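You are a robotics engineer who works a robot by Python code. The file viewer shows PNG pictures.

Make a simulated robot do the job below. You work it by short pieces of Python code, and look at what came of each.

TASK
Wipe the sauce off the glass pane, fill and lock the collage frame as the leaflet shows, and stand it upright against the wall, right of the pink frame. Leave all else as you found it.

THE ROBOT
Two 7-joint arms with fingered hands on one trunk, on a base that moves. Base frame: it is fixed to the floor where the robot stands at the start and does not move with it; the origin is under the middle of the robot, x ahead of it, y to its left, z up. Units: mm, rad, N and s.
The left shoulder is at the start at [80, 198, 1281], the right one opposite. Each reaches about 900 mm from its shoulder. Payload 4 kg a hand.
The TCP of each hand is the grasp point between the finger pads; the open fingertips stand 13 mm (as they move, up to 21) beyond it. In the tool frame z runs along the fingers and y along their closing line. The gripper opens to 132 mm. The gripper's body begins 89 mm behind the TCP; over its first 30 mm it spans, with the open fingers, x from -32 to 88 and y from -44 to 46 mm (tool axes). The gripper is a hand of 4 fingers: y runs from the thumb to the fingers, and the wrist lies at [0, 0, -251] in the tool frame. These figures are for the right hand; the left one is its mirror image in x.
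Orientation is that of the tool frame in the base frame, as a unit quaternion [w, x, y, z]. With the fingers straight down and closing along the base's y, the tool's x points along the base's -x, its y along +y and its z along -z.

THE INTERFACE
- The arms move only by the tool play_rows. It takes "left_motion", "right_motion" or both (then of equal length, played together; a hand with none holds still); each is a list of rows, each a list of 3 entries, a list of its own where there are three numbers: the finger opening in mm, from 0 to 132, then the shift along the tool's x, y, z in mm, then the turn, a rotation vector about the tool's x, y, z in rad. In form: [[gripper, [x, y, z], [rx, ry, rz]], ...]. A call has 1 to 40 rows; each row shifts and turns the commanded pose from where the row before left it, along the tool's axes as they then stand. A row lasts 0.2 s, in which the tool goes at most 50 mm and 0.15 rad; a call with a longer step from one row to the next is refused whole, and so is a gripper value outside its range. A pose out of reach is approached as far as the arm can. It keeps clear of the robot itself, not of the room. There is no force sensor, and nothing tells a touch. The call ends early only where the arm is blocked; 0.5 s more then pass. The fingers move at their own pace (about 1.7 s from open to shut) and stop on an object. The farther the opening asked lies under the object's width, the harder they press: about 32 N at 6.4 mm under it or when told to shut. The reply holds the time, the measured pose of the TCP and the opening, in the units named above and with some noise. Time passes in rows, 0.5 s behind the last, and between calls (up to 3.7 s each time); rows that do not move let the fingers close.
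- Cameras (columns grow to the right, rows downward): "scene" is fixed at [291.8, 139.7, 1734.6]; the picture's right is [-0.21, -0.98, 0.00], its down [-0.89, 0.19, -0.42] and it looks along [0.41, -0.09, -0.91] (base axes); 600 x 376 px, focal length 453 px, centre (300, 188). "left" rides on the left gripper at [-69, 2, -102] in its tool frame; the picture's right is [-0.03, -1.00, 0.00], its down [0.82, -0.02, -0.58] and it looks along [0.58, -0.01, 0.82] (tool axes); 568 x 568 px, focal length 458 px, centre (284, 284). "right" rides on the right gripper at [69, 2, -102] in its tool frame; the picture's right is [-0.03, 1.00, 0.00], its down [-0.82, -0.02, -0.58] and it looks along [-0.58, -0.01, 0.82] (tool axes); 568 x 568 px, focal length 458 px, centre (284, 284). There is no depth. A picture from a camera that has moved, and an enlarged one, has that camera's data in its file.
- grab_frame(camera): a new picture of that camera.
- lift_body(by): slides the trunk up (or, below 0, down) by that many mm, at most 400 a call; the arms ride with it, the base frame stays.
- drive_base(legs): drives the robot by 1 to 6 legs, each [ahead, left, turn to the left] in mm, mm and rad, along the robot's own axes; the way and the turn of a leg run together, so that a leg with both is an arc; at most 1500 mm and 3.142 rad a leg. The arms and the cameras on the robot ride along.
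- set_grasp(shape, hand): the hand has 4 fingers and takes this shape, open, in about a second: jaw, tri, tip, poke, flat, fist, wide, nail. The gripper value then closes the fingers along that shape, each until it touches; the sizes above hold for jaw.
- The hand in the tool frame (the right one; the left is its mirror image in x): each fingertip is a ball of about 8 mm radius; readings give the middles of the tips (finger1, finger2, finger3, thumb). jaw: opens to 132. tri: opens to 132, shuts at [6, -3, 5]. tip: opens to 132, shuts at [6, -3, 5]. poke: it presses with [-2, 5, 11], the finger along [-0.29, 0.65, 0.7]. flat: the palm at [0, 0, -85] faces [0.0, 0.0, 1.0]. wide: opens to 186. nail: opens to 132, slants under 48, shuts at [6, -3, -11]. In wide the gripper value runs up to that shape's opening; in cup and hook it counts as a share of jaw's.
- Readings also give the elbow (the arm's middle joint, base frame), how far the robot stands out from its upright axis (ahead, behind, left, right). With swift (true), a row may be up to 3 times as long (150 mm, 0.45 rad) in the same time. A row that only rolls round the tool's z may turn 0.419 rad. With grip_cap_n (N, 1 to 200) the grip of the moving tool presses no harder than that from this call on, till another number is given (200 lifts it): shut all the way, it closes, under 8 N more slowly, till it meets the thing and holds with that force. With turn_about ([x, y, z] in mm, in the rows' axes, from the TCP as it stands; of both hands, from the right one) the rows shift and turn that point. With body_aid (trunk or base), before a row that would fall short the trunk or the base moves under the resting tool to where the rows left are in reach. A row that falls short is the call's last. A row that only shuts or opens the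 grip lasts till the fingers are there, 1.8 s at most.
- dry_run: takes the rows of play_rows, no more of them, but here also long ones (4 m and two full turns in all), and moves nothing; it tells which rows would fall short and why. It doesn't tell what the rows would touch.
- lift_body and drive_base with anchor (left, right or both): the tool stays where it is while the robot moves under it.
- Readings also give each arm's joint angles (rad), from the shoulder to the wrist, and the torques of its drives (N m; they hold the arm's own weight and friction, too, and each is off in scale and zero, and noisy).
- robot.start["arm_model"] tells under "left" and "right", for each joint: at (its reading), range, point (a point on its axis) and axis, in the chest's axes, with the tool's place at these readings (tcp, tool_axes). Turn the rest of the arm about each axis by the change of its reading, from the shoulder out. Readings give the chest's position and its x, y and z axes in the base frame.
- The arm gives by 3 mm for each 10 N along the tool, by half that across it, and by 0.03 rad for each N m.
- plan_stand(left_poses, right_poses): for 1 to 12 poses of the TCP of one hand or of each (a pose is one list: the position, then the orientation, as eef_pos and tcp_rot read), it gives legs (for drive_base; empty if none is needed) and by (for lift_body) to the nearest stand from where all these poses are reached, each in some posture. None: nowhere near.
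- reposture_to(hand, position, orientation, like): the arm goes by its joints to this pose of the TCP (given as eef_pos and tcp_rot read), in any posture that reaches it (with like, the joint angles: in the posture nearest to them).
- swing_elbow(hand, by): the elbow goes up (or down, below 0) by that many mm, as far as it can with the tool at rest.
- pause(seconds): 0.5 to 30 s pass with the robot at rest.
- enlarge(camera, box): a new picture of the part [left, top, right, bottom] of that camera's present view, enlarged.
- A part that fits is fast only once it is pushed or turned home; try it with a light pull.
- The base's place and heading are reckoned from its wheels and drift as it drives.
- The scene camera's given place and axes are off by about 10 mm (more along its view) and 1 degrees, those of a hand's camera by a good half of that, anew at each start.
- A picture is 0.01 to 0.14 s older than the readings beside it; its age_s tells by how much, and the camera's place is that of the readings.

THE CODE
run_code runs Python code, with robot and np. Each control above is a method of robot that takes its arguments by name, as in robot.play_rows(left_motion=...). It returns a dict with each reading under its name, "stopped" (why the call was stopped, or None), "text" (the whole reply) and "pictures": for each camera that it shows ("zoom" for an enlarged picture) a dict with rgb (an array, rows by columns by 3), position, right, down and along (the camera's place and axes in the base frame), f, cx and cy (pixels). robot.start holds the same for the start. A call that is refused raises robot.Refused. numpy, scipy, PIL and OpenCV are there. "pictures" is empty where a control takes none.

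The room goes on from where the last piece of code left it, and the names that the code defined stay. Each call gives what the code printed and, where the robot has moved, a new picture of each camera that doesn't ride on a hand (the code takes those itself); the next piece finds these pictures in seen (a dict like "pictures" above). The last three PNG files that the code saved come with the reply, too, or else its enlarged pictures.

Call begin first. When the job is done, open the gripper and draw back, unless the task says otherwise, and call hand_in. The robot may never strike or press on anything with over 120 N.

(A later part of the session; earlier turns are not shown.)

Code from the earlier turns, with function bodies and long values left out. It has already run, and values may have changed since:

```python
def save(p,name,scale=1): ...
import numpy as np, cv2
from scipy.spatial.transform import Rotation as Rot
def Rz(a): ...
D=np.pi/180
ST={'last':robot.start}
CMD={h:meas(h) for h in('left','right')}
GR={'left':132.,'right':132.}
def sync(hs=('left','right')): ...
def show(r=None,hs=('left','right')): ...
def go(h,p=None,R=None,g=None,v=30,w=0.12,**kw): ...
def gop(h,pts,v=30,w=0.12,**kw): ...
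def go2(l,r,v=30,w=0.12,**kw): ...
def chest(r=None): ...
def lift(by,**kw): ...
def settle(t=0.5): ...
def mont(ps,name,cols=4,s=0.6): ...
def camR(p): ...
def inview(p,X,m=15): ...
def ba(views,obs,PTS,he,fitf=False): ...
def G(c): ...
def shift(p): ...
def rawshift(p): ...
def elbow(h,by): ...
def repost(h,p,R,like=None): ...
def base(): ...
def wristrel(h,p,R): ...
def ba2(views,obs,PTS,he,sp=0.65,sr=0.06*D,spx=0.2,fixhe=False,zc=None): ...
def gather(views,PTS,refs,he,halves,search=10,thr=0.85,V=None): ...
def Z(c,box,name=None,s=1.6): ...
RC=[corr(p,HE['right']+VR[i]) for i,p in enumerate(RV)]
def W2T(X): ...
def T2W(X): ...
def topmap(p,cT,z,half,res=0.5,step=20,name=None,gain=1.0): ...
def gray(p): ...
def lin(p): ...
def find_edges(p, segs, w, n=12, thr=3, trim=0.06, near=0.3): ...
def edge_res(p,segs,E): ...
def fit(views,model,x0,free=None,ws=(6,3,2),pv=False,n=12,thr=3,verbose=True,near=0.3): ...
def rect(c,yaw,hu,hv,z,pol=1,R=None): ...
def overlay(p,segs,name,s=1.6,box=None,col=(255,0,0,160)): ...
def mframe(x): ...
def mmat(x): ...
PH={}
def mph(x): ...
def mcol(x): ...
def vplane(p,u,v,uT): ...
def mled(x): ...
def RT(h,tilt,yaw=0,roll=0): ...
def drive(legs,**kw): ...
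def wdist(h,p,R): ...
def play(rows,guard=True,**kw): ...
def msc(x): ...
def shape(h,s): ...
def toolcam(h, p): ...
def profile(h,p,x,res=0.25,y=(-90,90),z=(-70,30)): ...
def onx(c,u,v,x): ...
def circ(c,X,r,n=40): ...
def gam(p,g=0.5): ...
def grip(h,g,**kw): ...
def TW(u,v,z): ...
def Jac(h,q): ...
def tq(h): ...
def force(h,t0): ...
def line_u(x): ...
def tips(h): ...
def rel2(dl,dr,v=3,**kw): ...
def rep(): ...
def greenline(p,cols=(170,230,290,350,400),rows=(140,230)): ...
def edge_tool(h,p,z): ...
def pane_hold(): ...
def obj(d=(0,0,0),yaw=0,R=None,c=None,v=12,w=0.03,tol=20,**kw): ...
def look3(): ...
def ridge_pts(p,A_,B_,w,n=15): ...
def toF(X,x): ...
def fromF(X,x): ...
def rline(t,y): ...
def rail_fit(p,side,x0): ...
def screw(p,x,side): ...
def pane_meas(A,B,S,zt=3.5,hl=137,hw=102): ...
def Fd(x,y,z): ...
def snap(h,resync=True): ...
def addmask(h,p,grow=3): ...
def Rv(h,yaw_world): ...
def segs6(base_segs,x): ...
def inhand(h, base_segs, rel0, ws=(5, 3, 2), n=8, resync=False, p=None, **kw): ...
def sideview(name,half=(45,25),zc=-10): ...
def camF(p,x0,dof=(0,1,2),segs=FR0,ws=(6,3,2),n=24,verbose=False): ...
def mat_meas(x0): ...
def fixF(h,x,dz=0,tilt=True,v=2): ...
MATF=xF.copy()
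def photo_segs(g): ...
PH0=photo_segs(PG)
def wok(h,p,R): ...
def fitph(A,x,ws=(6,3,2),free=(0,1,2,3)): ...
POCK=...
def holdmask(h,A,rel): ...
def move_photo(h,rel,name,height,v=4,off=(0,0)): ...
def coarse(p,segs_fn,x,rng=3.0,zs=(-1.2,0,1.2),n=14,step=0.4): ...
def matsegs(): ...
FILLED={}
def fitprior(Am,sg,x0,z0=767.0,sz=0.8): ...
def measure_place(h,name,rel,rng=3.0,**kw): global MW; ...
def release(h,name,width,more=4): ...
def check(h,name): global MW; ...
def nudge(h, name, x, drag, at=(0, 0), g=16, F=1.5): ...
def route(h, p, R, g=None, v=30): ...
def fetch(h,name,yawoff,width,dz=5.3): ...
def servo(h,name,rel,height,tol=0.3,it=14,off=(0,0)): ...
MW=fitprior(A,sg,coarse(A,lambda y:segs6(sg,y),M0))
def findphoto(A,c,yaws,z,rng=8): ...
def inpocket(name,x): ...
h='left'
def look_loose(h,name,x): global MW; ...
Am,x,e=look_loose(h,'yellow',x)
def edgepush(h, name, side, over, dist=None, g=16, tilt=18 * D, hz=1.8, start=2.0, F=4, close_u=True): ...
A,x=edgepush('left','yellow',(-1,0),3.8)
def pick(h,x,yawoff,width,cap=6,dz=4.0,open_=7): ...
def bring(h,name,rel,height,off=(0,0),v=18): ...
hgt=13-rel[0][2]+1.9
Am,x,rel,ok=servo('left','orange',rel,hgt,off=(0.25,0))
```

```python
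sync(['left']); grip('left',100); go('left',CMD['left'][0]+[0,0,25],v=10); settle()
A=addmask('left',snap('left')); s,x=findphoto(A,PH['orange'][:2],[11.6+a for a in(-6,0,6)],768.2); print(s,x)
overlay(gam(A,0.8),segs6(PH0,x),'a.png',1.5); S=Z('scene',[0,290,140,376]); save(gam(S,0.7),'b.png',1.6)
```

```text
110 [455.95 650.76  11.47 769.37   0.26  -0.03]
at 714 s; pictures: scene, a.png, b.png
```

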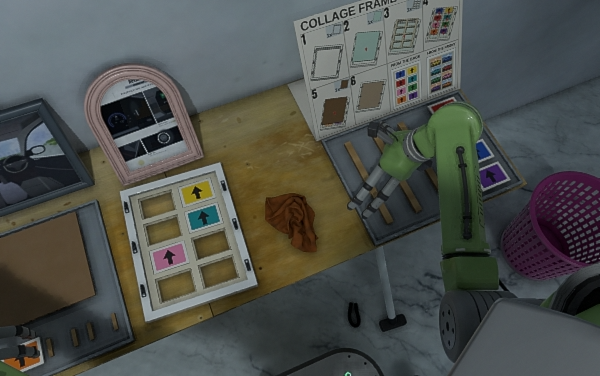

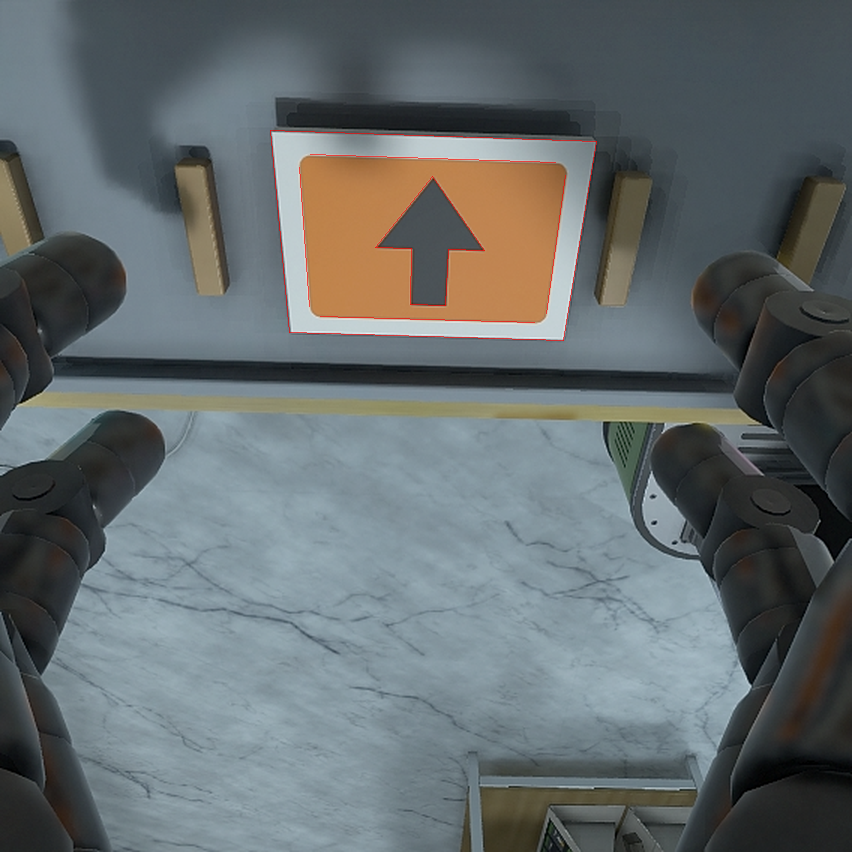

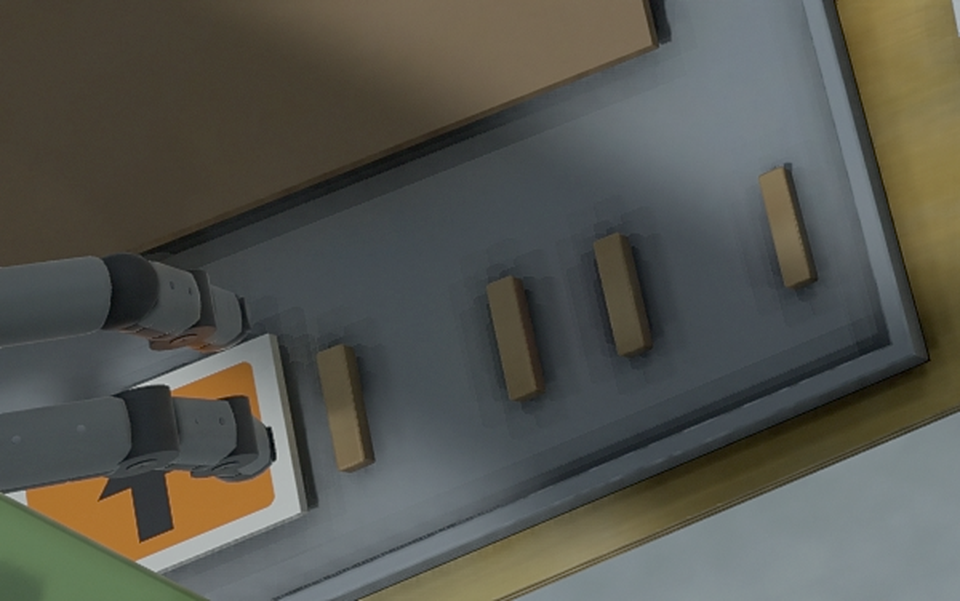

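```python
PH['orange']=np.r_[x[:3],768.3,54,78]
def pick(h,x,yawoff,width,cap=6,dz=3.6,open_=7):
    R=Rv(h,x[2]*D+yawoff)
    go(h,[x[0],x[1],x[3]+20],R,g=width+open_,v=12); settle()
    A=addmask(h,snap(h)); x=fitph(A,x,ws=(8,4,2)); R=Rv(h,x[2]*D+yawoff)
    go(h,[x[0],x[1],x[3]+dz],R,v=4); settle()
    for i in range(3):
        A=addmask(h,snap(h)); x=fitph(A,x,ws=(8,4,2)); d=np.array([x[0],x[1],x[3]+dz])-A['tool'][0]; print('pre-grasp miss',d)
        assert d[2]>-2.5,'tips held up'
        if np.abs(d[:2]).max()<1.0 and -0.6<d[2]<0.9: break
        if i<2: go(h,CMD[h][0]+0.7*d,v=1); settle()
    assert d[2]>-1.0
    t0=tq(h); r=grip(h,0,grip_cap_n=cap); print('open',r[h+'_opening'],'F',force(h,t0))
    A=addmask(h,snap(h,False)); x=fitph(A,x); P_,R_=A['tool']; rel=(R_.T@(np.r_[x[:2],x[3]]-P_),R_.T@Rz(x[2]*D)); print('rel before lift',rel[0])
    assert rel[0][2]<5.0
    go(h,CMD[h][0]+[0,0,8],v=2.5); settle()
    A,x,rel=inhand(h,PH0,rel,ws=(6,3,2),verbose=False); print('lifted',x,'rel',rel[0],ST['last'][h+'_opening'],np.median(np.abs(fit.r)),len(fit.r))
    assert len(fit.r)>70
    return A,x,rel
rel=fetch('left','orange',-np.pi/2,54,dz=3.6)
hgt=13-rel[0][2]+7+1.0
rel=bring('left','orange',rel,hgt,off=(0.15,-0.3))
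Am,x,rel,ok=servo('left','orange',rel,hgt,off=(0.15,-0.3)); print(ok)
overlay(gam(Am,0.8),segs6(PH0,x)+segs6(matsegs(),MW),'c.png',1.4); show(hs=['left'])
```

```text
orange at [457.47 653.65  11.51 767.4 ] was [455.95 650.76  11.47 768.3 ] res 0.11796681657558115
pre-grasp miss [ 0.7   0.1  -0.22]
open 49.5 F [ 0.   -0.04 -0.28]
rel before lift [-0.27 -0.17  3.43]
lifted [455.17 654.03  12.02 777.78  -0.07   0.12] rel [-0.26 -0.18  3.45] 49.5 0.1301542941920617 111
n 92 res 0.14 inl 1.00 mat [647.14 306.7    7.42 767.47] | err [2.24 0.47] yaw -0.02 h 37.7 tilt [ 0.16 -0.15]
rel [-0.19 -0.13  3.56]
n 71 res 0.15 inl 1.00 mat [646.5  308.22   7.45 768.24] | err [-0.35  0.45] yaw 0.01 h 22.7 tilt [0.26 0.6 ]
n 71 res 0.19 inl 1.00 mat [645.49 307.05   7.45 767.24] | err [ 0.03 -0.68] yaw 0.06 h 18.2 tilt [ 0.08 -0.02]
True
left pos [541.3 339.3 788.9] err [-0.16 -1.1  -0.06] rot err [-0.11 -0.04  0.16] open 49.3 q [0.007, -0.55, 1.426, 0.712, 0.637, -1.932, 0.548] elb [240.5, 282.6, 1071.0]
stopped None t 732.6 base [140.3, 60.5, 0.196] chest [140.1, 58.4, 1295.9]
at 733 s; pictures: scene, c.png
```

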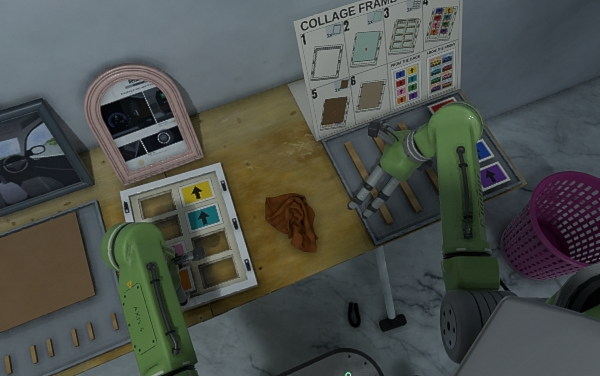

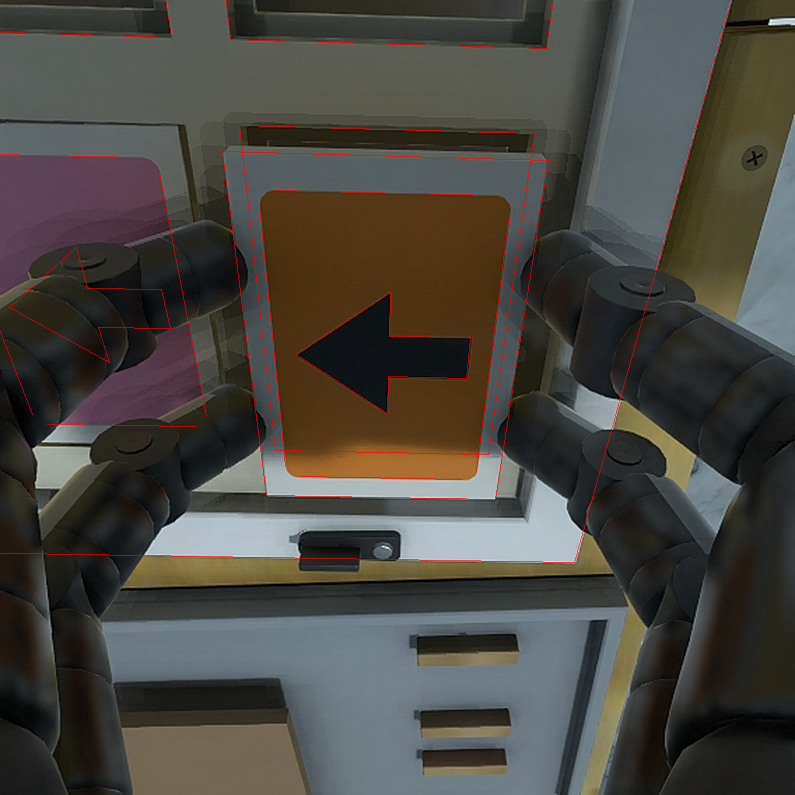

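```python
def refresh_matF(A):
    global MATF,MW
    sg=matsegs(); M=fitprior(A,sg[:-4],MW); n1=len(fit.r)
    fr=rect([0,0],0,309.6/2,239.7/2,773.4-MATF[3],1); F=fit([A],lambda y:segs6(fr,y),M,free=[0,1],ws=(5,3,2),n=20,verbose=False)
    d=toF([M[0],M[1],0],F); print('mat in frame',d[:2],'was',MATF[:2],n1,len(fit.r)); return d[:2],M
d,M=refresh_matF(Am); print(toF([x[0],x[1],0],M)[:2]-np.array(POCK['orange']))
MATF[:2]=np.clip(d,-1,1)
Am,x,rel,ok=servo('left','orange',rel,hgt,off=(0.15,-0.3)); print(ok)
if ok:
    A,x=release('left','orange',54); save(gam(A,0.8),'a.png',1.3)
```

```text
mat in frame [-0.46 -0.66] was [-0.73 -0.43] 64 8
[-0.06 -0.72]
n 71 res 0.15 inl 1.00 mat [645.57 307.11   7.46 767.  ] | err [-0.06 -0.73] yaw 0.05 h 18.4 tilt [ 0.08 -0.02]
n 71 res 0.14 inl 1.00 mat [645.59 307.15   7.47 766.97] | err [ 0.04 -0.69] yaw 0.15 h 18.6 tilt [ 0.43 -0.45]
n 71 res 0.11 inl 1.00 mat [645.59 307.12   7.47 767.  ] | err [-0.02 -0.43] yaw 0.13 h 18.0 tilt [ 0.43 -0.46]
True
orange lies: err [-0.18 -0.56] yaw -0.13 top above mat -0.03 tilt [ 0.28 -0.16] res 0.05 110
at 739 s; pictures: scene, a.png
```

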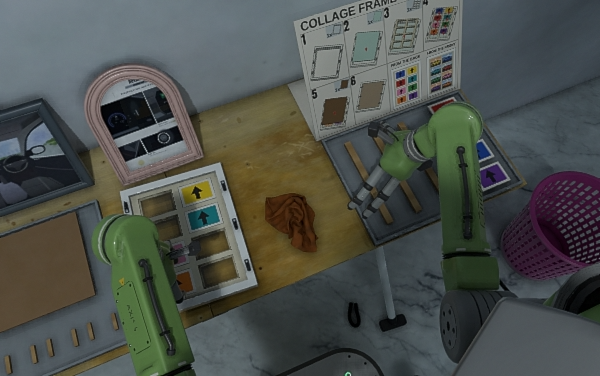

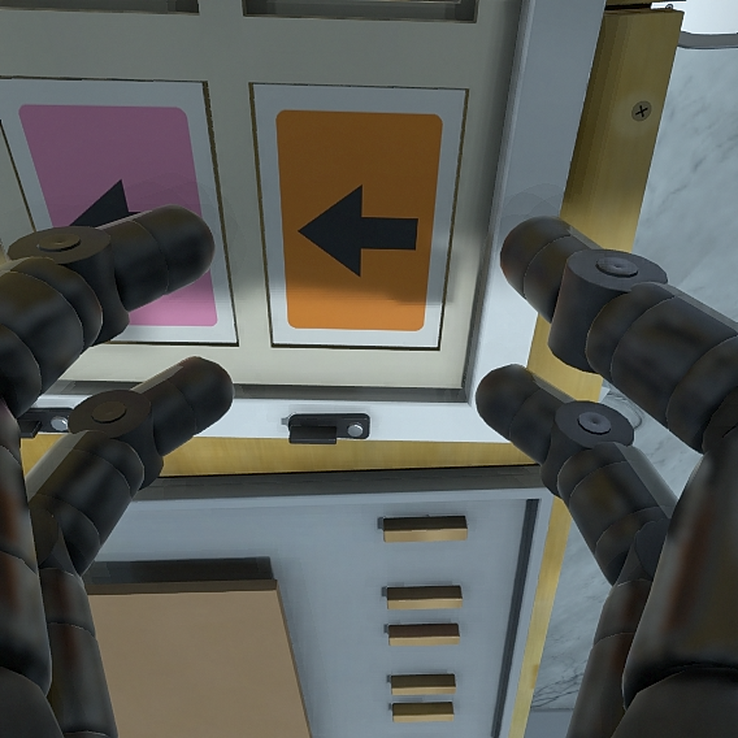

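```python
route('left',TW(660,450,880),RT('left',5*D,-60*D))
topmap(RC[4],[660,-560],764,(160,70),0.3,step=10,name='a.png',gain=1.3)
topmap(RC[6],[660,-560],764,(160,70),0.3,step=10,name='b.png',gain=1.3)
for k in('red','green','blue','purple'): print(k,W2T(np.r_[PH[k][:2],0]))
print(W2T(RC[4]['position']),W2T(RC[6]['position']))
```

```text
red [ 763.82 -544.09    0.  ]
green [ 694.51 -544.16    0.  ]
blue [ 625.39 -544.23    0.  ]
purple [ 556.19 -544.23    0.  ]
[ 637.46 -469.67 1091.74] [ 605.08 -346.74 1068.53]
at 742 s; pictures: scene, a.png, b.png
```

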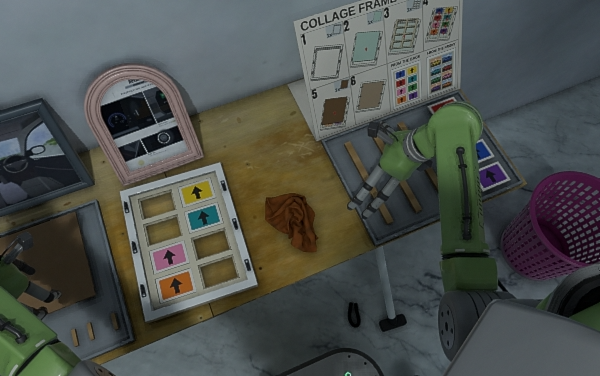

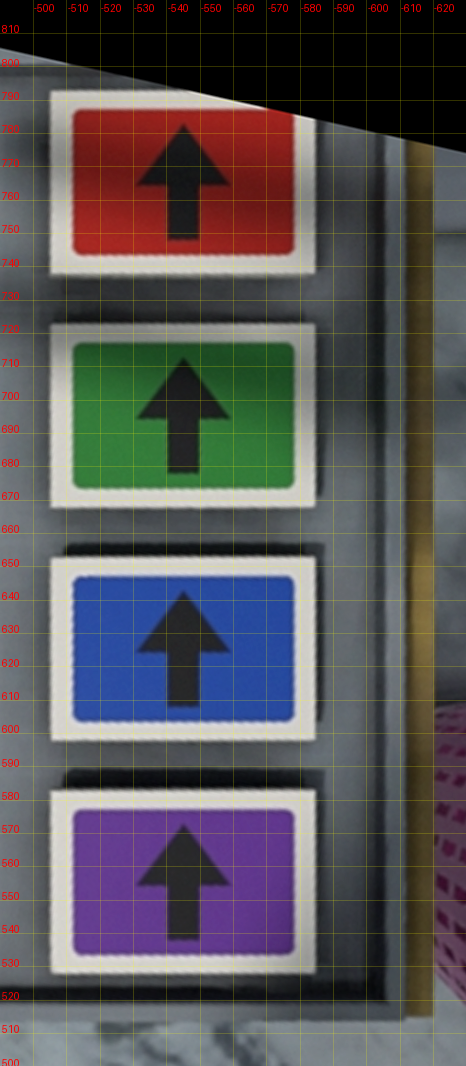

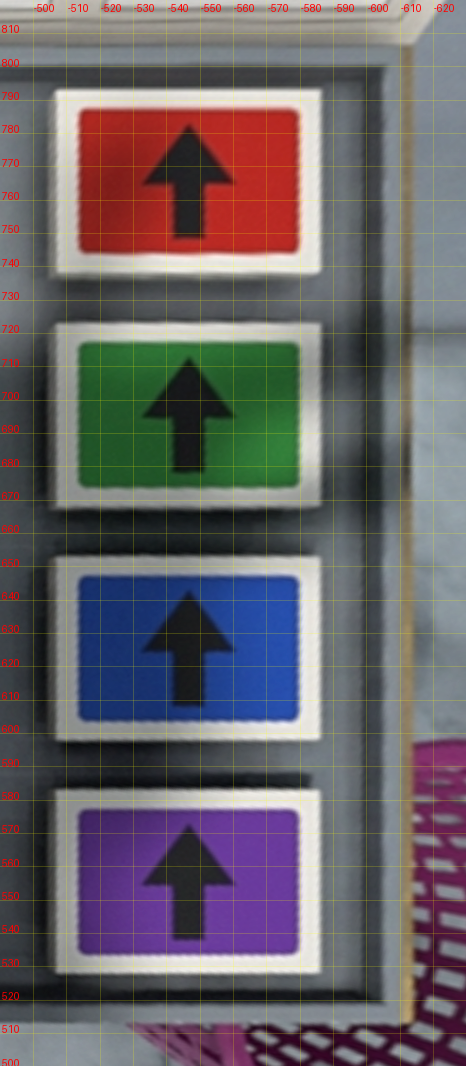

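```python
shape('right','jaw')
go2((TW(640,460,920),None,None),(TW(640,-400,920),RT('right',10*D,90*D),90))
drive([[84,-13,0]])
lift(1215-chest()[0][2]); show()
go('right',TW(700,-500,835),RT('right',0,170*D)); settle(); show(hs=['right'])
A=addmask('right',snap('right')); x=np.r_[PH['green'][:4],0,0]; x=coarse(A,lambda y:segs6(PH0,y),x,rng=6,zs=(0,),n=6,step=0.6); x=fitph(A,x,ws=(4,2)); print(x,PH['green'][:4])
overlay(gam(A,0.8),segs6(PH0,x),'a.png',1.4)
```

```text
base T [232.04  16.43] heading rel -0.2291831180523279
left pos [617.9 584.8 847.3] err [0. 0. 0.] rot err [0. 0. 0.] open 57.7 q [0.578, -0.03, 1.503, 0.311, 0.895, -2.238, 0.778] elb [378.2, 388.6, 1070.1]
right pos [ 793.5 -257.3  847.6] err [0. 0. 0.] rot err [0. 0. 0.] open 85.6 q [0.581, 0.108, 1.293, 0.414, 1.11, -2.457, 0.407] elb [516.5, -188.6, 1056.3]
stopped None t 748.7 base [223.9, 63.1, 0.2] chest [226.5, 63.9, 1216.8]
right pos [ 786.8 -348.4  835.4] err [ 0.02 -0.58  0.4 ] rot err [ 0.   -0.23 -0.08] open 85.6 q [0.681, 0.223, 0.895, 0.841, 1.031, -2.555, -1.052] elb [518.9, -210.8, 1008.3]
stopped None t 751.9 base [223.9, 63.2, 0.2] chest [225.6, 62.5, 1211.6]
[ 789.02 -393.22   11.58  768.05    0.      0.  ] [ 790.35 -392.18   11.75  767.39]
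at 752 s; pictures: scene, a.png
```

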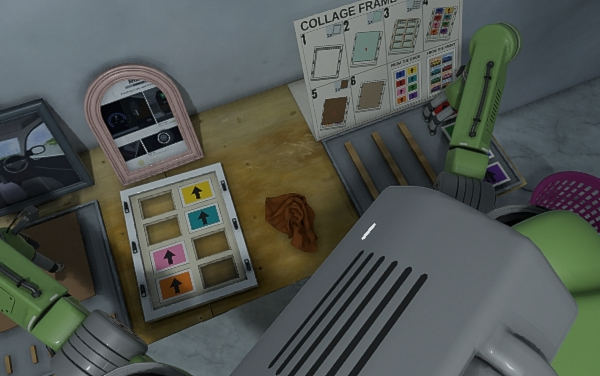

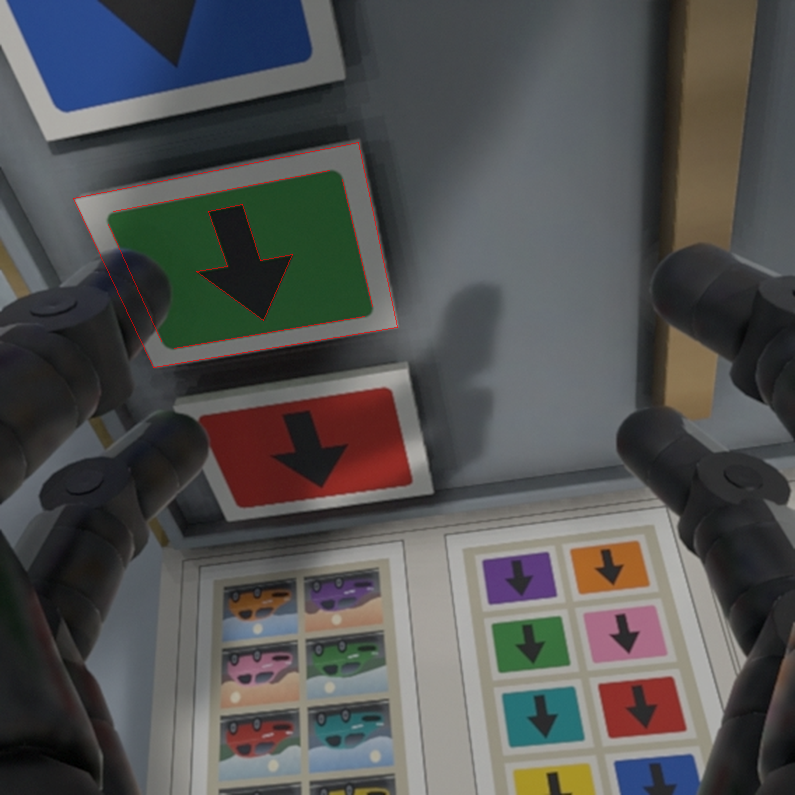

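```python
def fetch(h,name,yawoff,width,dz=3.6,open_=7):
    x=np.r_[PH[name][:4],0,0]
    route(h,[x[0],x[1],820],Rv(h,x[2]*D+yawoff),g=width+12); settle()
    A=addmask(h,snap(h)); x=coarse(A,lambda y:segs6(PH0,y),x,rng=6,zs=(0,),n=6,step=0.6); x=fitph(A,x,ws=(4,2)); print(name,'at',x[:4],'was',PH[name][:4],'res',np.median(np.abs(fit.r)))
    A,x,rel=pick(h,x,yawoff,width,dz=dz,open_=open_)
    assert rel[0][2]<5.0 and abs(x[4])<3 and abs(x[5])<3
    go(h,CMD[h][0]+[0,0,50],v=12)
    return rel
rel=fetch('right','green',np.pi,78,open_=5.5)
gop('right',[(TW(715,-200,828),None,None),(TW(700,0,828),None,None)],v=20); r=settle(); print(r['right_opening'])
hgt=13-rel[0][2]+1.9
rel=bring('right','green',rel,hgt)
Am,x,rel,ok=servo('right','green',rel,hgt); print(ok)
overlay(gam(Am,0.8),segs6(PH0,x)+segs6(matsegs(),MW),'c.png',1.4); show(hs=['right'])
```

```text
green at [ 789.55 -392.39   11.63  767.43] was [ 790.35 -392.18   11.75  767.39] res 0.11915649177526155
pre-grasp miss [-0.36  0.41 -1.29]
pre-grasp miss [-0.24  0.39  0.06]
open 74.4 F [ 0.7  -0.75 -0.15]
rel before lift [ 0.17 -0.08  3.39]
lifted [ 790.73 -391.2    12.15  774.03   -0.43   -0.09] rel [ 0.09 -0.03  3.53] 74.4 0.14150550212698287 108
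74.4
n 416 res 0.36 inl 1.00 mat [645.37 306.75   7.53 766.05] | err [0.46 1.47] yaw 0.38 h 43.5 tilt [0.04 0.16]
rel [-0.09  0.01  3.63]
n 489 res 0.38 inl 0.91 mat [644.66 307.05   7.51 765.79] | err [-0.66 -0.92] yaw -0.08 h 15.9 tilt [-0.22  0.09]
n 478 res 0.37 inl 0.86 mat [645.51 306.56   7.52 767.  ] | err [0.76 0.08] yaw -0.07 h 12.2 tilt [-0.14  0.21]
n 481 res 0.40 inl 0.84 mat [644.82 305.41   7.57 766.85] | err [0.31 0.42] yaw -0.07 h 11.5 tilt [-0.39  0.07]
n 484 res 0.44 inl 0.86 mat [644.8  308.     7.6  766.26] | err [-0.51 -0.2 ] yaw -0.08 h 11.8 tilt [-0.34  0.15]
n 479 res 0.38 inl 0.90 mat [646.09 306.29   7.49 766.79] | err [-0.41  0.2 ] yaw -0.09 h 12.2 tilt [-0.45  0.01]
n 481 res 0.42 inl 0.88 mat [644.82 306.71   7.54 767.13] | err [0.07 0.17] yaw -0.07 h 11.8 tilt [-0.43  0.04]
True
right pos [619.8 255.2 780.5] err [ 1.52 -0.72 -1.97] rot err [ 0.08  0.15 -0.05] open 74.4 q [-0.728, -0.068, 1.196, 0.654, 0.799, -2.225, 0.031] elb [434.9, 10.2, 1007.5]
stopped None t 779.6 base [223.9, 63.1, 0.2] chest [224.6, 64.9, 1212.3]
at 780 s; pictures: scene, c.png
```

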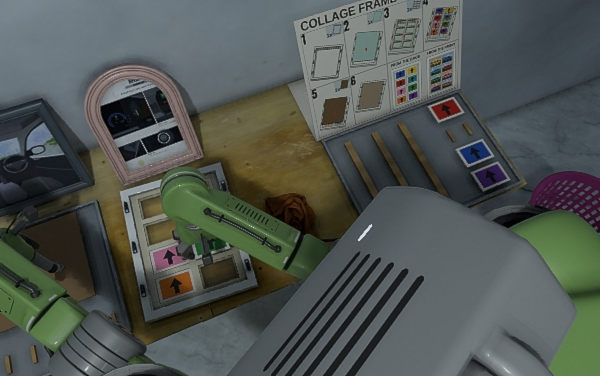

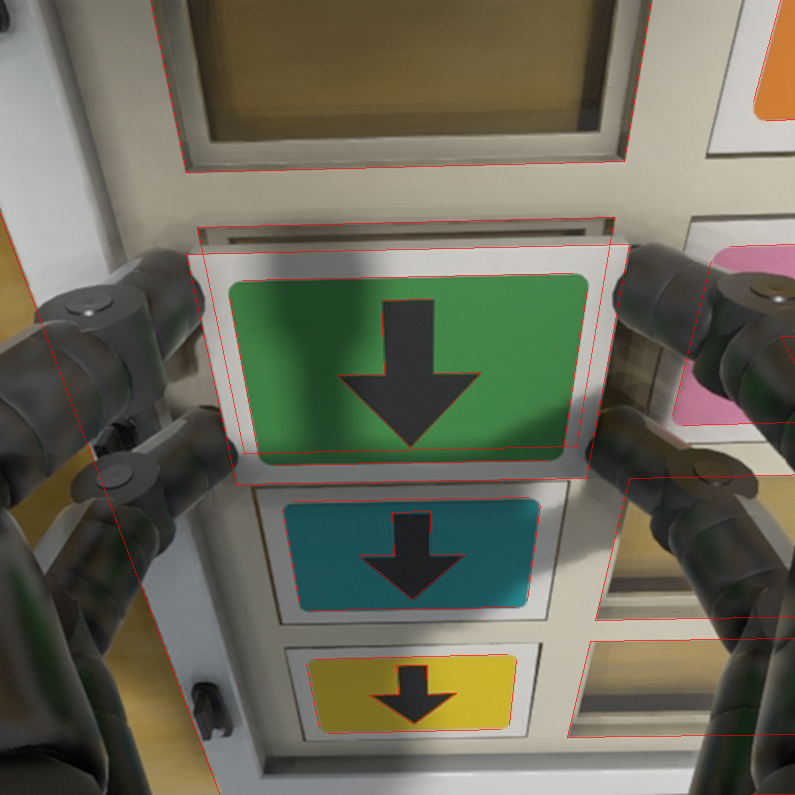

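```python
A,x=release('right','green',78,more=2.5); save(gam(A,0.8),'a.png',1.3)
```

```text
green lies: err [0.59 0.28] yaw -0.14 top above mat -0.40 tilt [ 0.22 -0.47] res 0.11 110
at 784 s; pictures: scene, a.png
```

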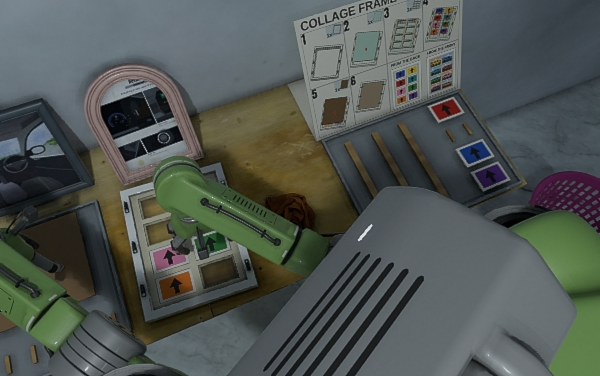

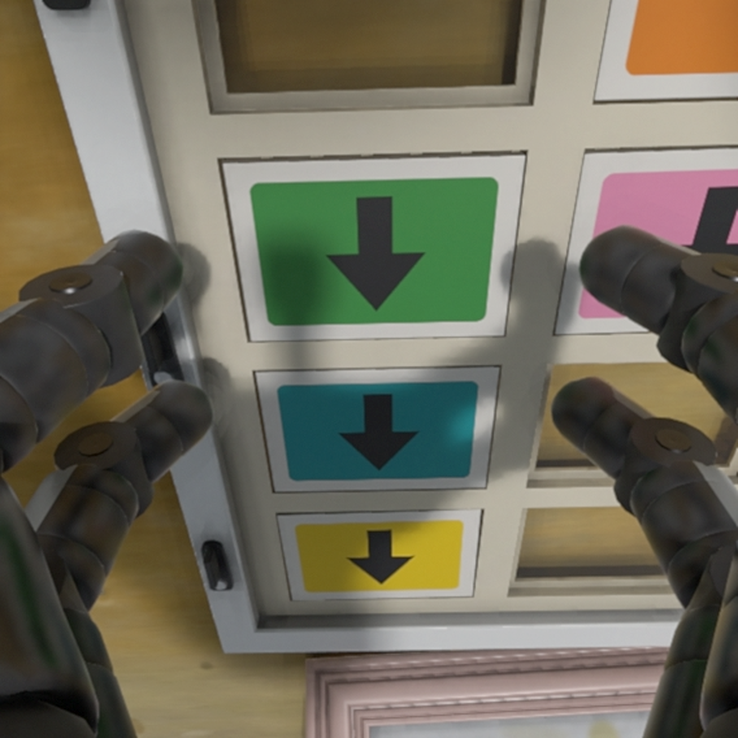

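```python
gop('right',[(TW(690,20,830),None,90),(TW(715,-200,830),None,None)],v=30)
rel=fetch('right','red',np.pi,78,open_=5.5)
gop('right',[(TW(725,-200,828),None,None),(TW(720,0,828),None,None)],v=20); r=settle(); print(r['right_opening'])
hgt=13-rel[0][2]+1.9
rel=bring('right','red',rel,hgt)
Am,x,rel,ok=servo('right','red',rel,hgt,off=(-0.2,0)); print(ok)
overlay(gam(Am,0.8),segs6(PH0,x)+segs6(matsegs(),MW),'c.png',1.3); show(hs=['right'])
```

```text
red at [ 858.38 -379.43   11.62  767.87] was [ 858.21 -378.07   11.76  767.56] res 0.18519206531012672
pre-grasp miss [0.92 2.44 0.05]
pre-grasp miss [0.17 0.33 0.17]
open 74.4 F [ 0.18 -0.73 -0.56]
rel before lift [-0.37 -0.41  3.25]
lifted [ 858.41 -379.15   11.78  775.44    0.31   -0.26] rel [-0.32 -0.39  3.18] 74.4 0.15919979717914431 109
74.4
n 182 res 0.23 inl 0.84 mat [643.35 307.15   7.55 765.71] | err [-3.14  2.81] yaw 0.38 h 41.0 tilt [ 0.05 -0.09]
rel [-0.52 -0.38  3.31]
n 156 res 0.15 inl 0.94 mat [645.48 306.11   7.6  765.71] | err [1.18 0.05] yaw -0.05 h 15.0 tilt [-0.01  0.11]
n 165 res 0.14 inl 0.93 mat [645.36 306.81   7.56 765.71] | err [ 0.21 -0.57] yaw -0.08 h 12.1 tilt [ 0.05 -0.21]
n 165 res 0.15 inl 0.93 mat [645.34 306.84   7.55 765.64] | err [ 0.25 -0.49] yaw -0.08 h 12.1 tilt [ 0.07 -0.21]
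n 165 res 0.15 inl 0.93 mat [645.33 306.86   7.56 765.66] | err [ 0.26 -0.51] yaw -0.08 h 12.1 tilt [ 0.07 -0.22]
n 164 res 0.12 inl 0.93 mat [646.05 306.33   7.52 766.56] | err [0.02 0.1 ] yaw -0.08 h 12.1 tilt [-0.04 -0.32]
True
right pos [671.  357.3 783.1] err [-1.06 -0.35  1.19] rot err [ 0.06  0.07 -0.06] open 74.6 q [-0.766, 0.614, 0.737, 0.265, 0.644, -1.972, -0.086] elb [494.1, 104.8, 1056.1]
stopped None t 818.1 base [223.9, 63.1, 0.2] chest [225.9, 64.4, 1197.2]
at 818 s; pictures: scene, c.png
```

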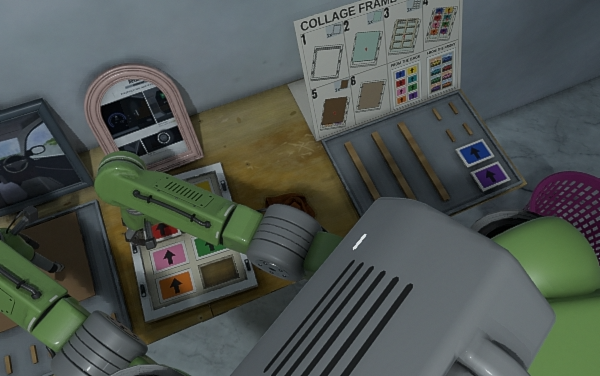

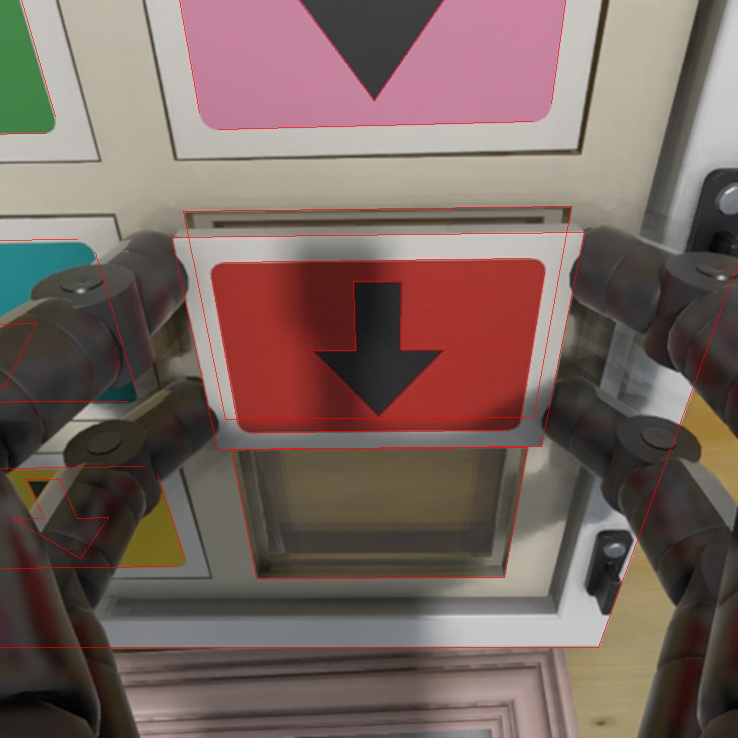

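```python
A,x=release('right','red',78,more=2.5); save(gam(A,0.8),'a.png',1.2)
if abs(FILLED['red'][3])<0.9 and np.abs(x[4:6]).max()<1.2:
    gop('right',[(TW(710,20,830),None,90),(TW(705,-200,830),None,None),(TW(640,-450,830),None,None)],v=30)
    rel=fetch('right','purple',np.pi,78,open_=5.5)
    gop('right',[(TW(650,-430,828),None,None),(TW(710,-200,828),None,None),(TW(680,20,828),None,None)],v=20); r=settle(); print(r['right_opening'])
    hgt=13-rel[0][2]+1.9
    rel=bring('right','purple',rel,hgt)
    Am,x,rel,ok=servo('right','purple',rel,hgt,off=(-0.1,0)); print(ok)
    overlay(gam(Am,0.8),segs6(PH0,x)+segs6(matsegs(),MW),'c.png',1.3); show(hs=['right'])
```

```text
red lies: err [ 0.76 -0.09] yaw -0.18 top above mat -0.86 tilt [ 0.41 -0.19] res 0.16 110
purple at [ 654.66 -420.11   11.6   767.3 ] was [ 654.91 -420.27   11.74  767.2 ] res 0.1531103141371462
pre-grasp miss [-0.46  0.85 -0.17]
open 74.3 F [-0.76  1.86  1.24]
rel before lift [ 0.39 -0.24  3.61]
lifted [ 654.67 -421.01   11.44  776.25    0.08    0.24] rel [ 0.36 -0.27  3.66] 74.3 0.14179730355309006 105
74.2
n 647 res 0.36 inl 0.97 mat [644.26 306.1    7.53 765.46] | err [-0.97  1.89] yaw 0.46 h 40.8 tilt [-0.01  0.01]
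rel [ 0.16 -0.26  3.74]
n 609 res 0.33 inl 0.95 mat [646.65 307.     7.67 766.87] | err [-0.01 -0.92] yaw -0.07 h 16.7 tilt [0.09 0.52]
n 562 res 0.21 inl 0.95 mat [644.97 305.52   7.6  765.95] | err [-0.16  0.33] yaw -0.03 h 12.3 tilt [-0.26 -0.11]
True
right pos [553.9 248.7 782. ] err [0.94 2.24 0.03] rot err [-0.04  0.12 -0.05] open 74.2 q [-0.846, -0.342, 1.588, 0.513, 0.768, -2.197, 0.122] elb [398.7, -17.6, 1013.5]
stopped None t 851.6 base [223.9, 63.1, 0.2] chest [225.6, 64.0, 1190.5]
at 852 s; pictures: scene, a.png, c.png
```

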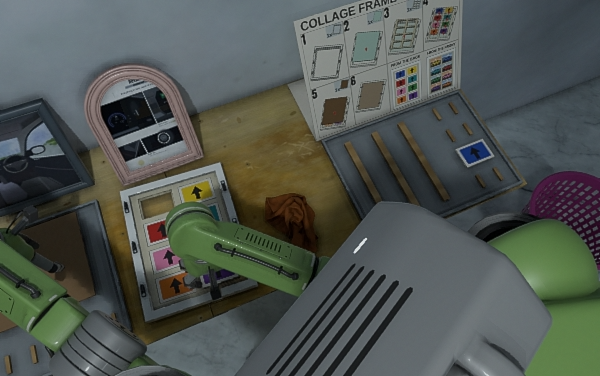

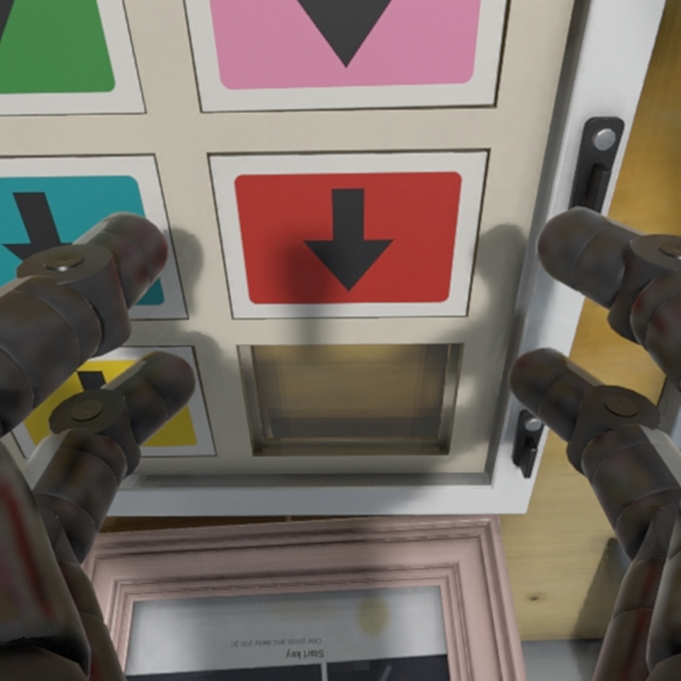

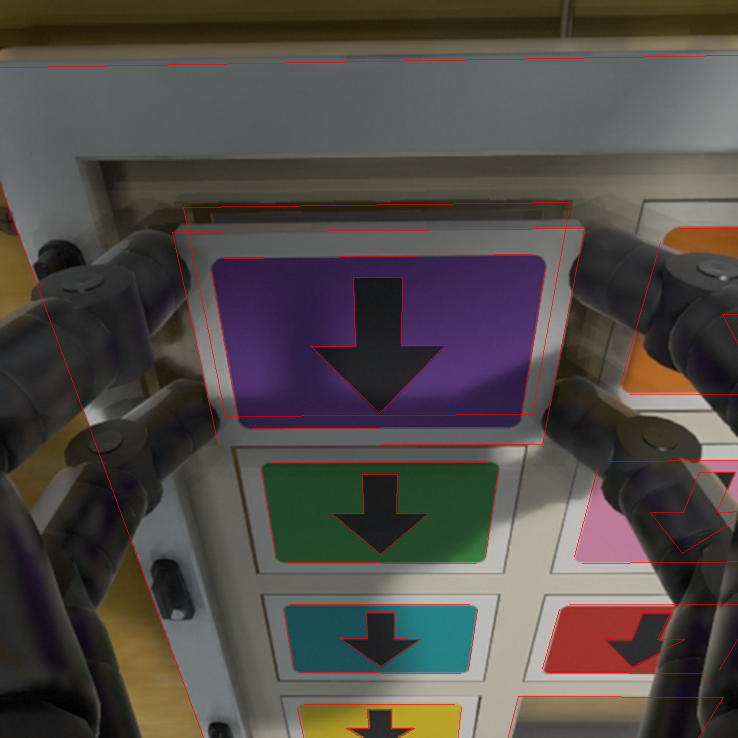

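```python
A,x=release('right','purple',78,more=2.5); save(gam(A,0.8),'a.png',1.2)
if abs(FILLED['purple'][3])<1.0 and np.abs(x[4:6]).max()<1.2:
    gop('right',[(TW(680,20,830),None,90),(TW(710,-200,830),None,None),(TW(660,-450,830),None,None)],v=30)
    rel=fetch('right','blue',np.pi,78,open_=5.5)
    gop('right',[(TW(670,-430,828),None,None),(TW(720,-200,828),None,None),(TW(740,0,828),None,None)],v=20); r=settle(); print(r['right_opening'])
    drive([[0,100,0]]); print(ST['last']['right_opening'])
    hgt=13-rel[0][2]+1.9
    rel=bring('right','blue',rel,hgt)
    Am,x,rel,ok=servo('right','blue',rel,hgt,off=(-0.1,0)); print(ok)
    overlay(gam(Am,0.8),segs6(PH0,x)+segs6(matsegs(),MW),'c.png',1.3); show(hs=['right'])
```

```text
purple lies: err [2.82 0.08] yaw -0.24 top above mat 2.38 tilt [-5.28 -0.6 ] res 0.10 110
at 855 s; pictures: scene, a.png
```

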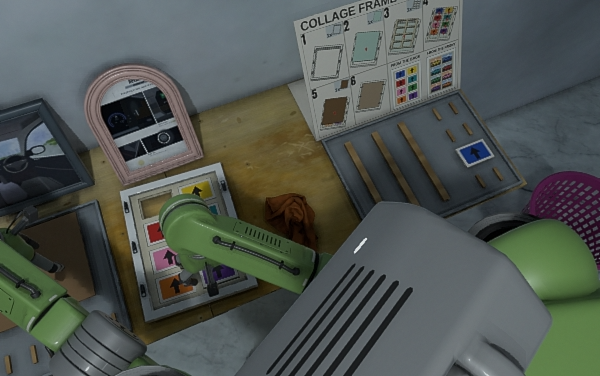

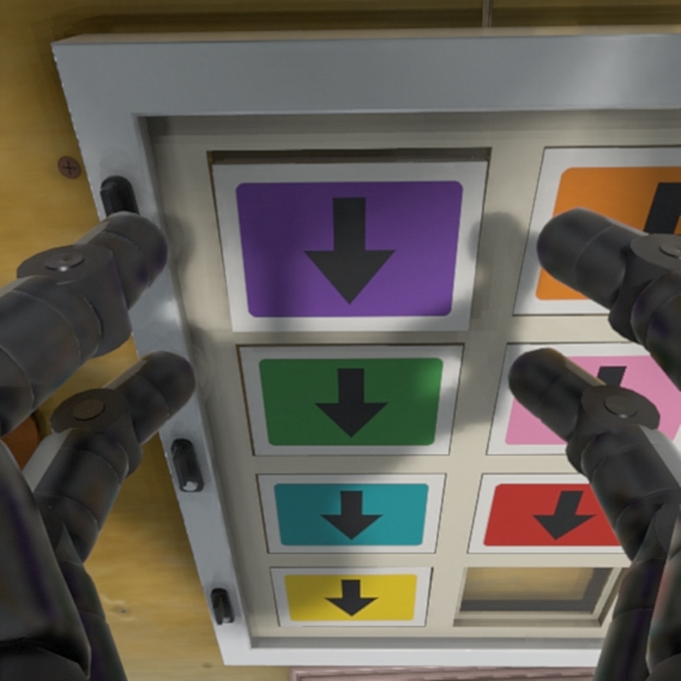

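```python
def edgepush(h,name,side,over,yawoff,dist=None,g=16,tilt=18*D,hz=1.8,start=2.0,F=4,gend=85):
    Rm=Rz(MW[2]*D); s=Rm@np.array([side[0],side[1],0.]); half=39 if side[1] else 27
    R0=Rv(h,MW[2]*D+yawoff)
    R=Rot.from_rotvec(np.cross([0,0,1],s)*tilt).as_matrix()@R0
    ax=R0.T@s; t=np.array([18*np.sign(ax[0]),0,5.]) if abs(ax[0])>0.7 else np.array([0,(g/2+8)*np.sign(ax[1]),5.])
    bp=lambda: fromF([POCK[name][0],POCK[name][1],766.6+8+hz],MW)+s*(half+over+6.5+start)
    go(h,bp()-R@t+[0,0,22],R,g=g,v=10); grip(h,g)
    A=addmask(h,snap(h))
    go(h,bp()-R@t,R,v=4); settle(); t0=tq(h); ims=[gam(G(h),0.8)]
    dist=over+4 if dist is None else dist
    for i in range(int(np.ceil((dist+start)/2))):
        go(h,CMD[h][0]-s*2,v=1); f=force(h,t0); print(f,end=' ')
        if f@W2T(s)>F and i>=2: break
    ims.append(gam(G(h),0.8)); mont(ims,'b.png',2,1.1)
    go(h,CMD[h][0]+[0,0,12],v=5); go(h,np.r_[fromF([*POCK[name],0],MW)[:2],MW[3]+50],R0,g=gend,v=15); grip(h,GR[h])
    return check(h,name)
A,x=edgepush('right','purple',(1,0),2.8,np.pi); save(gam(A,0.8),'a.png',1.2)
```

```text
[ 1.49 -0.71  0.46] [-0.36 -1.74  1.6 ] [ 0.22 -2.08  2.02] [ 1.19 -0.79 -0.91] [ 0.18 -0.67 -1.12] purple lies: err [0.43 0.08] yaw -0.15 top above mat -0.18 tilt [ 0.23 -0.6 ] res 0.12 110
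at 867 s; pictures: scene, b.png, a.png
```

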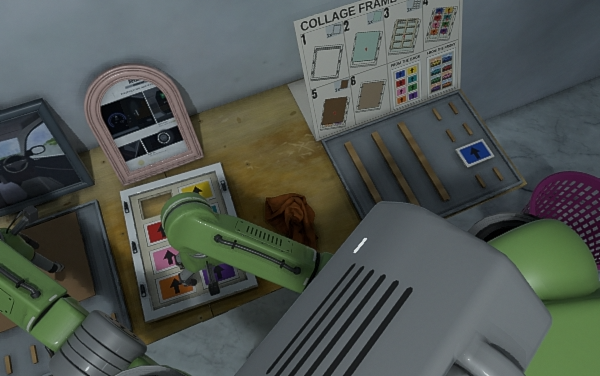

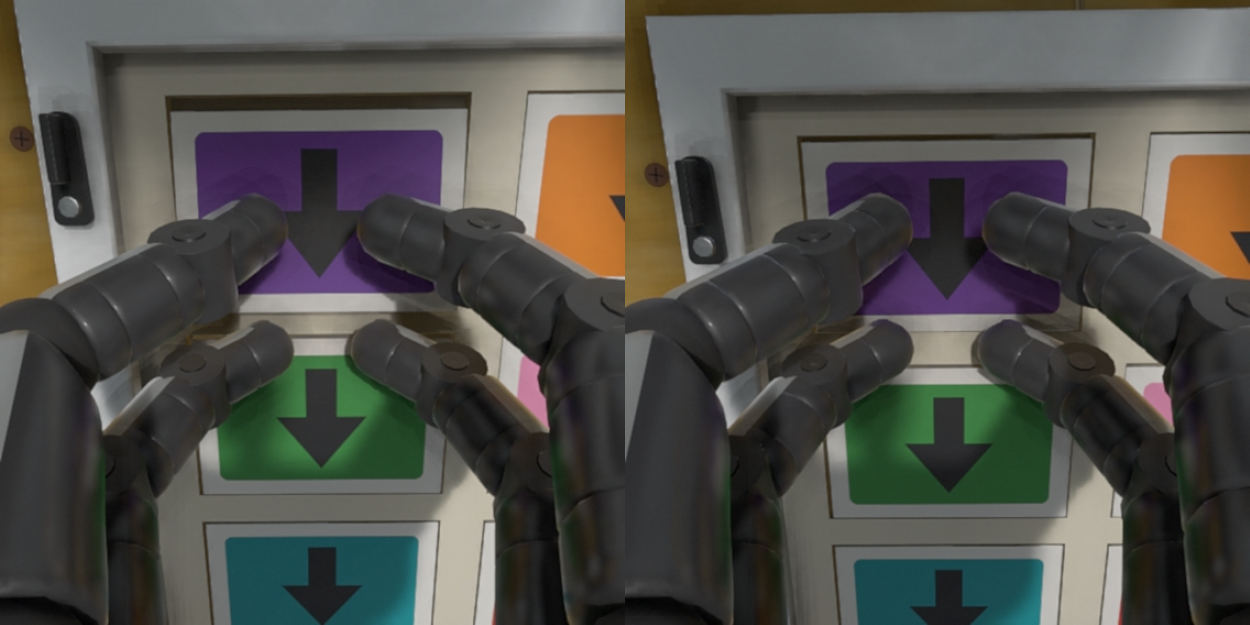

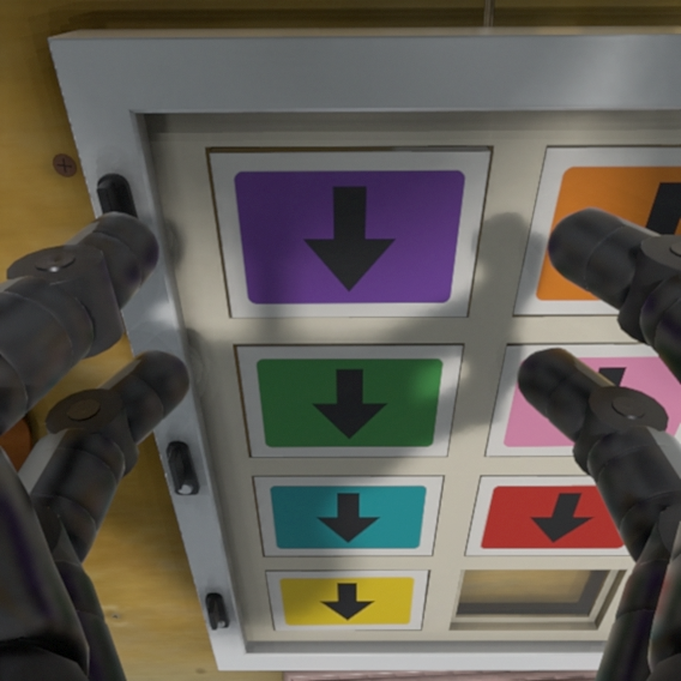

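```python
gop('right',[(TW(680,20,830),None,90),(TW(710,-200,830),None,None),(TW(660,-450,830),None,None)],v=30)
rel=fetch('right','blue',np.pi,78,open_=5.5)
gop('right',[(TW(670,-430,828),None,None),(TW(720,-200,828),None,None),(TW(740,0,828),None,None)],v=20); r=settle(); print(r['right_opening'])
drive([[0,100,0]]); print(ST['last']['right_opening'])
hgt=13-rel[0][2]+1.7
rel=bring('right','blue',rel,hgt)
Am,x,rel,ok=servo('right','blue',rel,hgt,off=(-0.55,0)); print(ok)
overlay(gam(Am,0.8),segs6(PH0,x)+segs6(matsegs(),MW),'c.png',1.3); show(hs=['right'])
```

```text
blue at [ 722.13 -407.54   11.72  768.25] was [ 722.68 -406.25   11.76  767.18] res 0.15496118277566798
pre-grasp miss [1.33 0.35 0.08]
pre-grasp miss [ 0.25 -0.52 -0.21]
open 74.2 F [-0.7   1.06  0.73]
rel before lift [-0.12 -0.81  3.14]
lifted [ 723.03 -406.07   11.55  777.72   -0.32   -0.32] rel [-0.26 -0.79  3.34] 74.2 0.14013821899109513 109
74.2
base T [231.41 117.05] heading rel -0.5156620156177397
74.2
n 117 res 0.29 inl 0.93 mat [645.16 305.9    7.84 766.66] | err [1.59 0.64] yaw -0.13 h 39.3 tilt [-0.17  0.31]
rel [-0.42 -0.81  3.42]
n 104 res 0.16 inl 0.91 mat [644.78 305.89   7.68 767.81] | err [-0.49 -0.33] yaw -0.01 h 16.2 tilt [ 0.11 -0.13]
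n 102 res 0.18 inl 0.91 mat [644.11 307.15   7.72 767.38] | err [ 0.21 -0.1 ] yaw -0.03 h 11.6 tilt [ 0.22 -0.1 ]
n 102 res 0.13 inl 0.93 mat [644.04 307.24   7.64 767.44] | err [-0.02  0.47] yaw 0.06 h 11.8 tilt [ 0.22 -0.1 ]
n 102 res 0.14 inl 0.90 mat [644.04 307.23   7.65 767.46] | err [-0.02  0.47] yaw 0.05 h 11.8 tilt [ 0.23 -0.09]
n 102 res 0.14 inl 0.91 mat [644.04 307.23   7.64 767.44] | err [-0.02  0.48] yaw 0.05 h 11.8 tilt [ 0.23 -0.1 ]
n 102 res 0.16 inl 0.93 mat [644.17 307.59   7.75 765.95] | err [-0.58 -0.14] yaw -0.10 h 11.9 tilt [ 0.08 -0.1 ]
True
right pos [736.3 367.3 782.2] err [ 1.4  -0.73  1.  ] rot err [0.04 0.01 0.03] open 74.2 q [-0.548, 0.532, 0.855, 0.248, 0.672, -2.009, -0.298] elb [511.6, 156.1, 1053.2]
stopped None t 902.1 base [203.0, 161.5, 0.195] chest [205.7, 163.6, 1190.3]
at 902 s; pictures: scene, c.png
```

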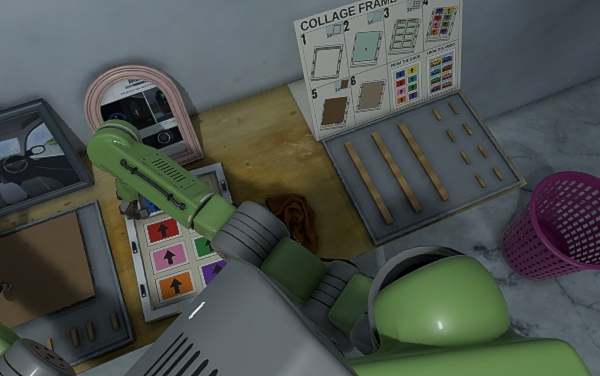

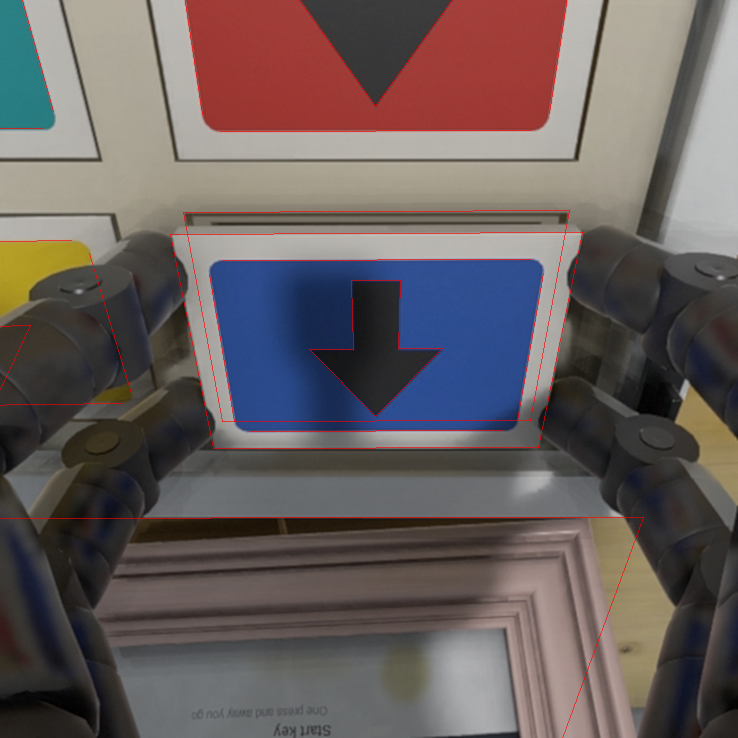

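```python
A,x=release('right','blue',78,more=2.5); save(gam(A,0.8),'a.png',1.2)
```

```text
blue lies: err [ 1.05 -0.32] yaw -0.35 top above mat -0.91 tilt [ 0.38 -0.38] res 0.11 110
at 906 s; pictures: scene, a.png
```

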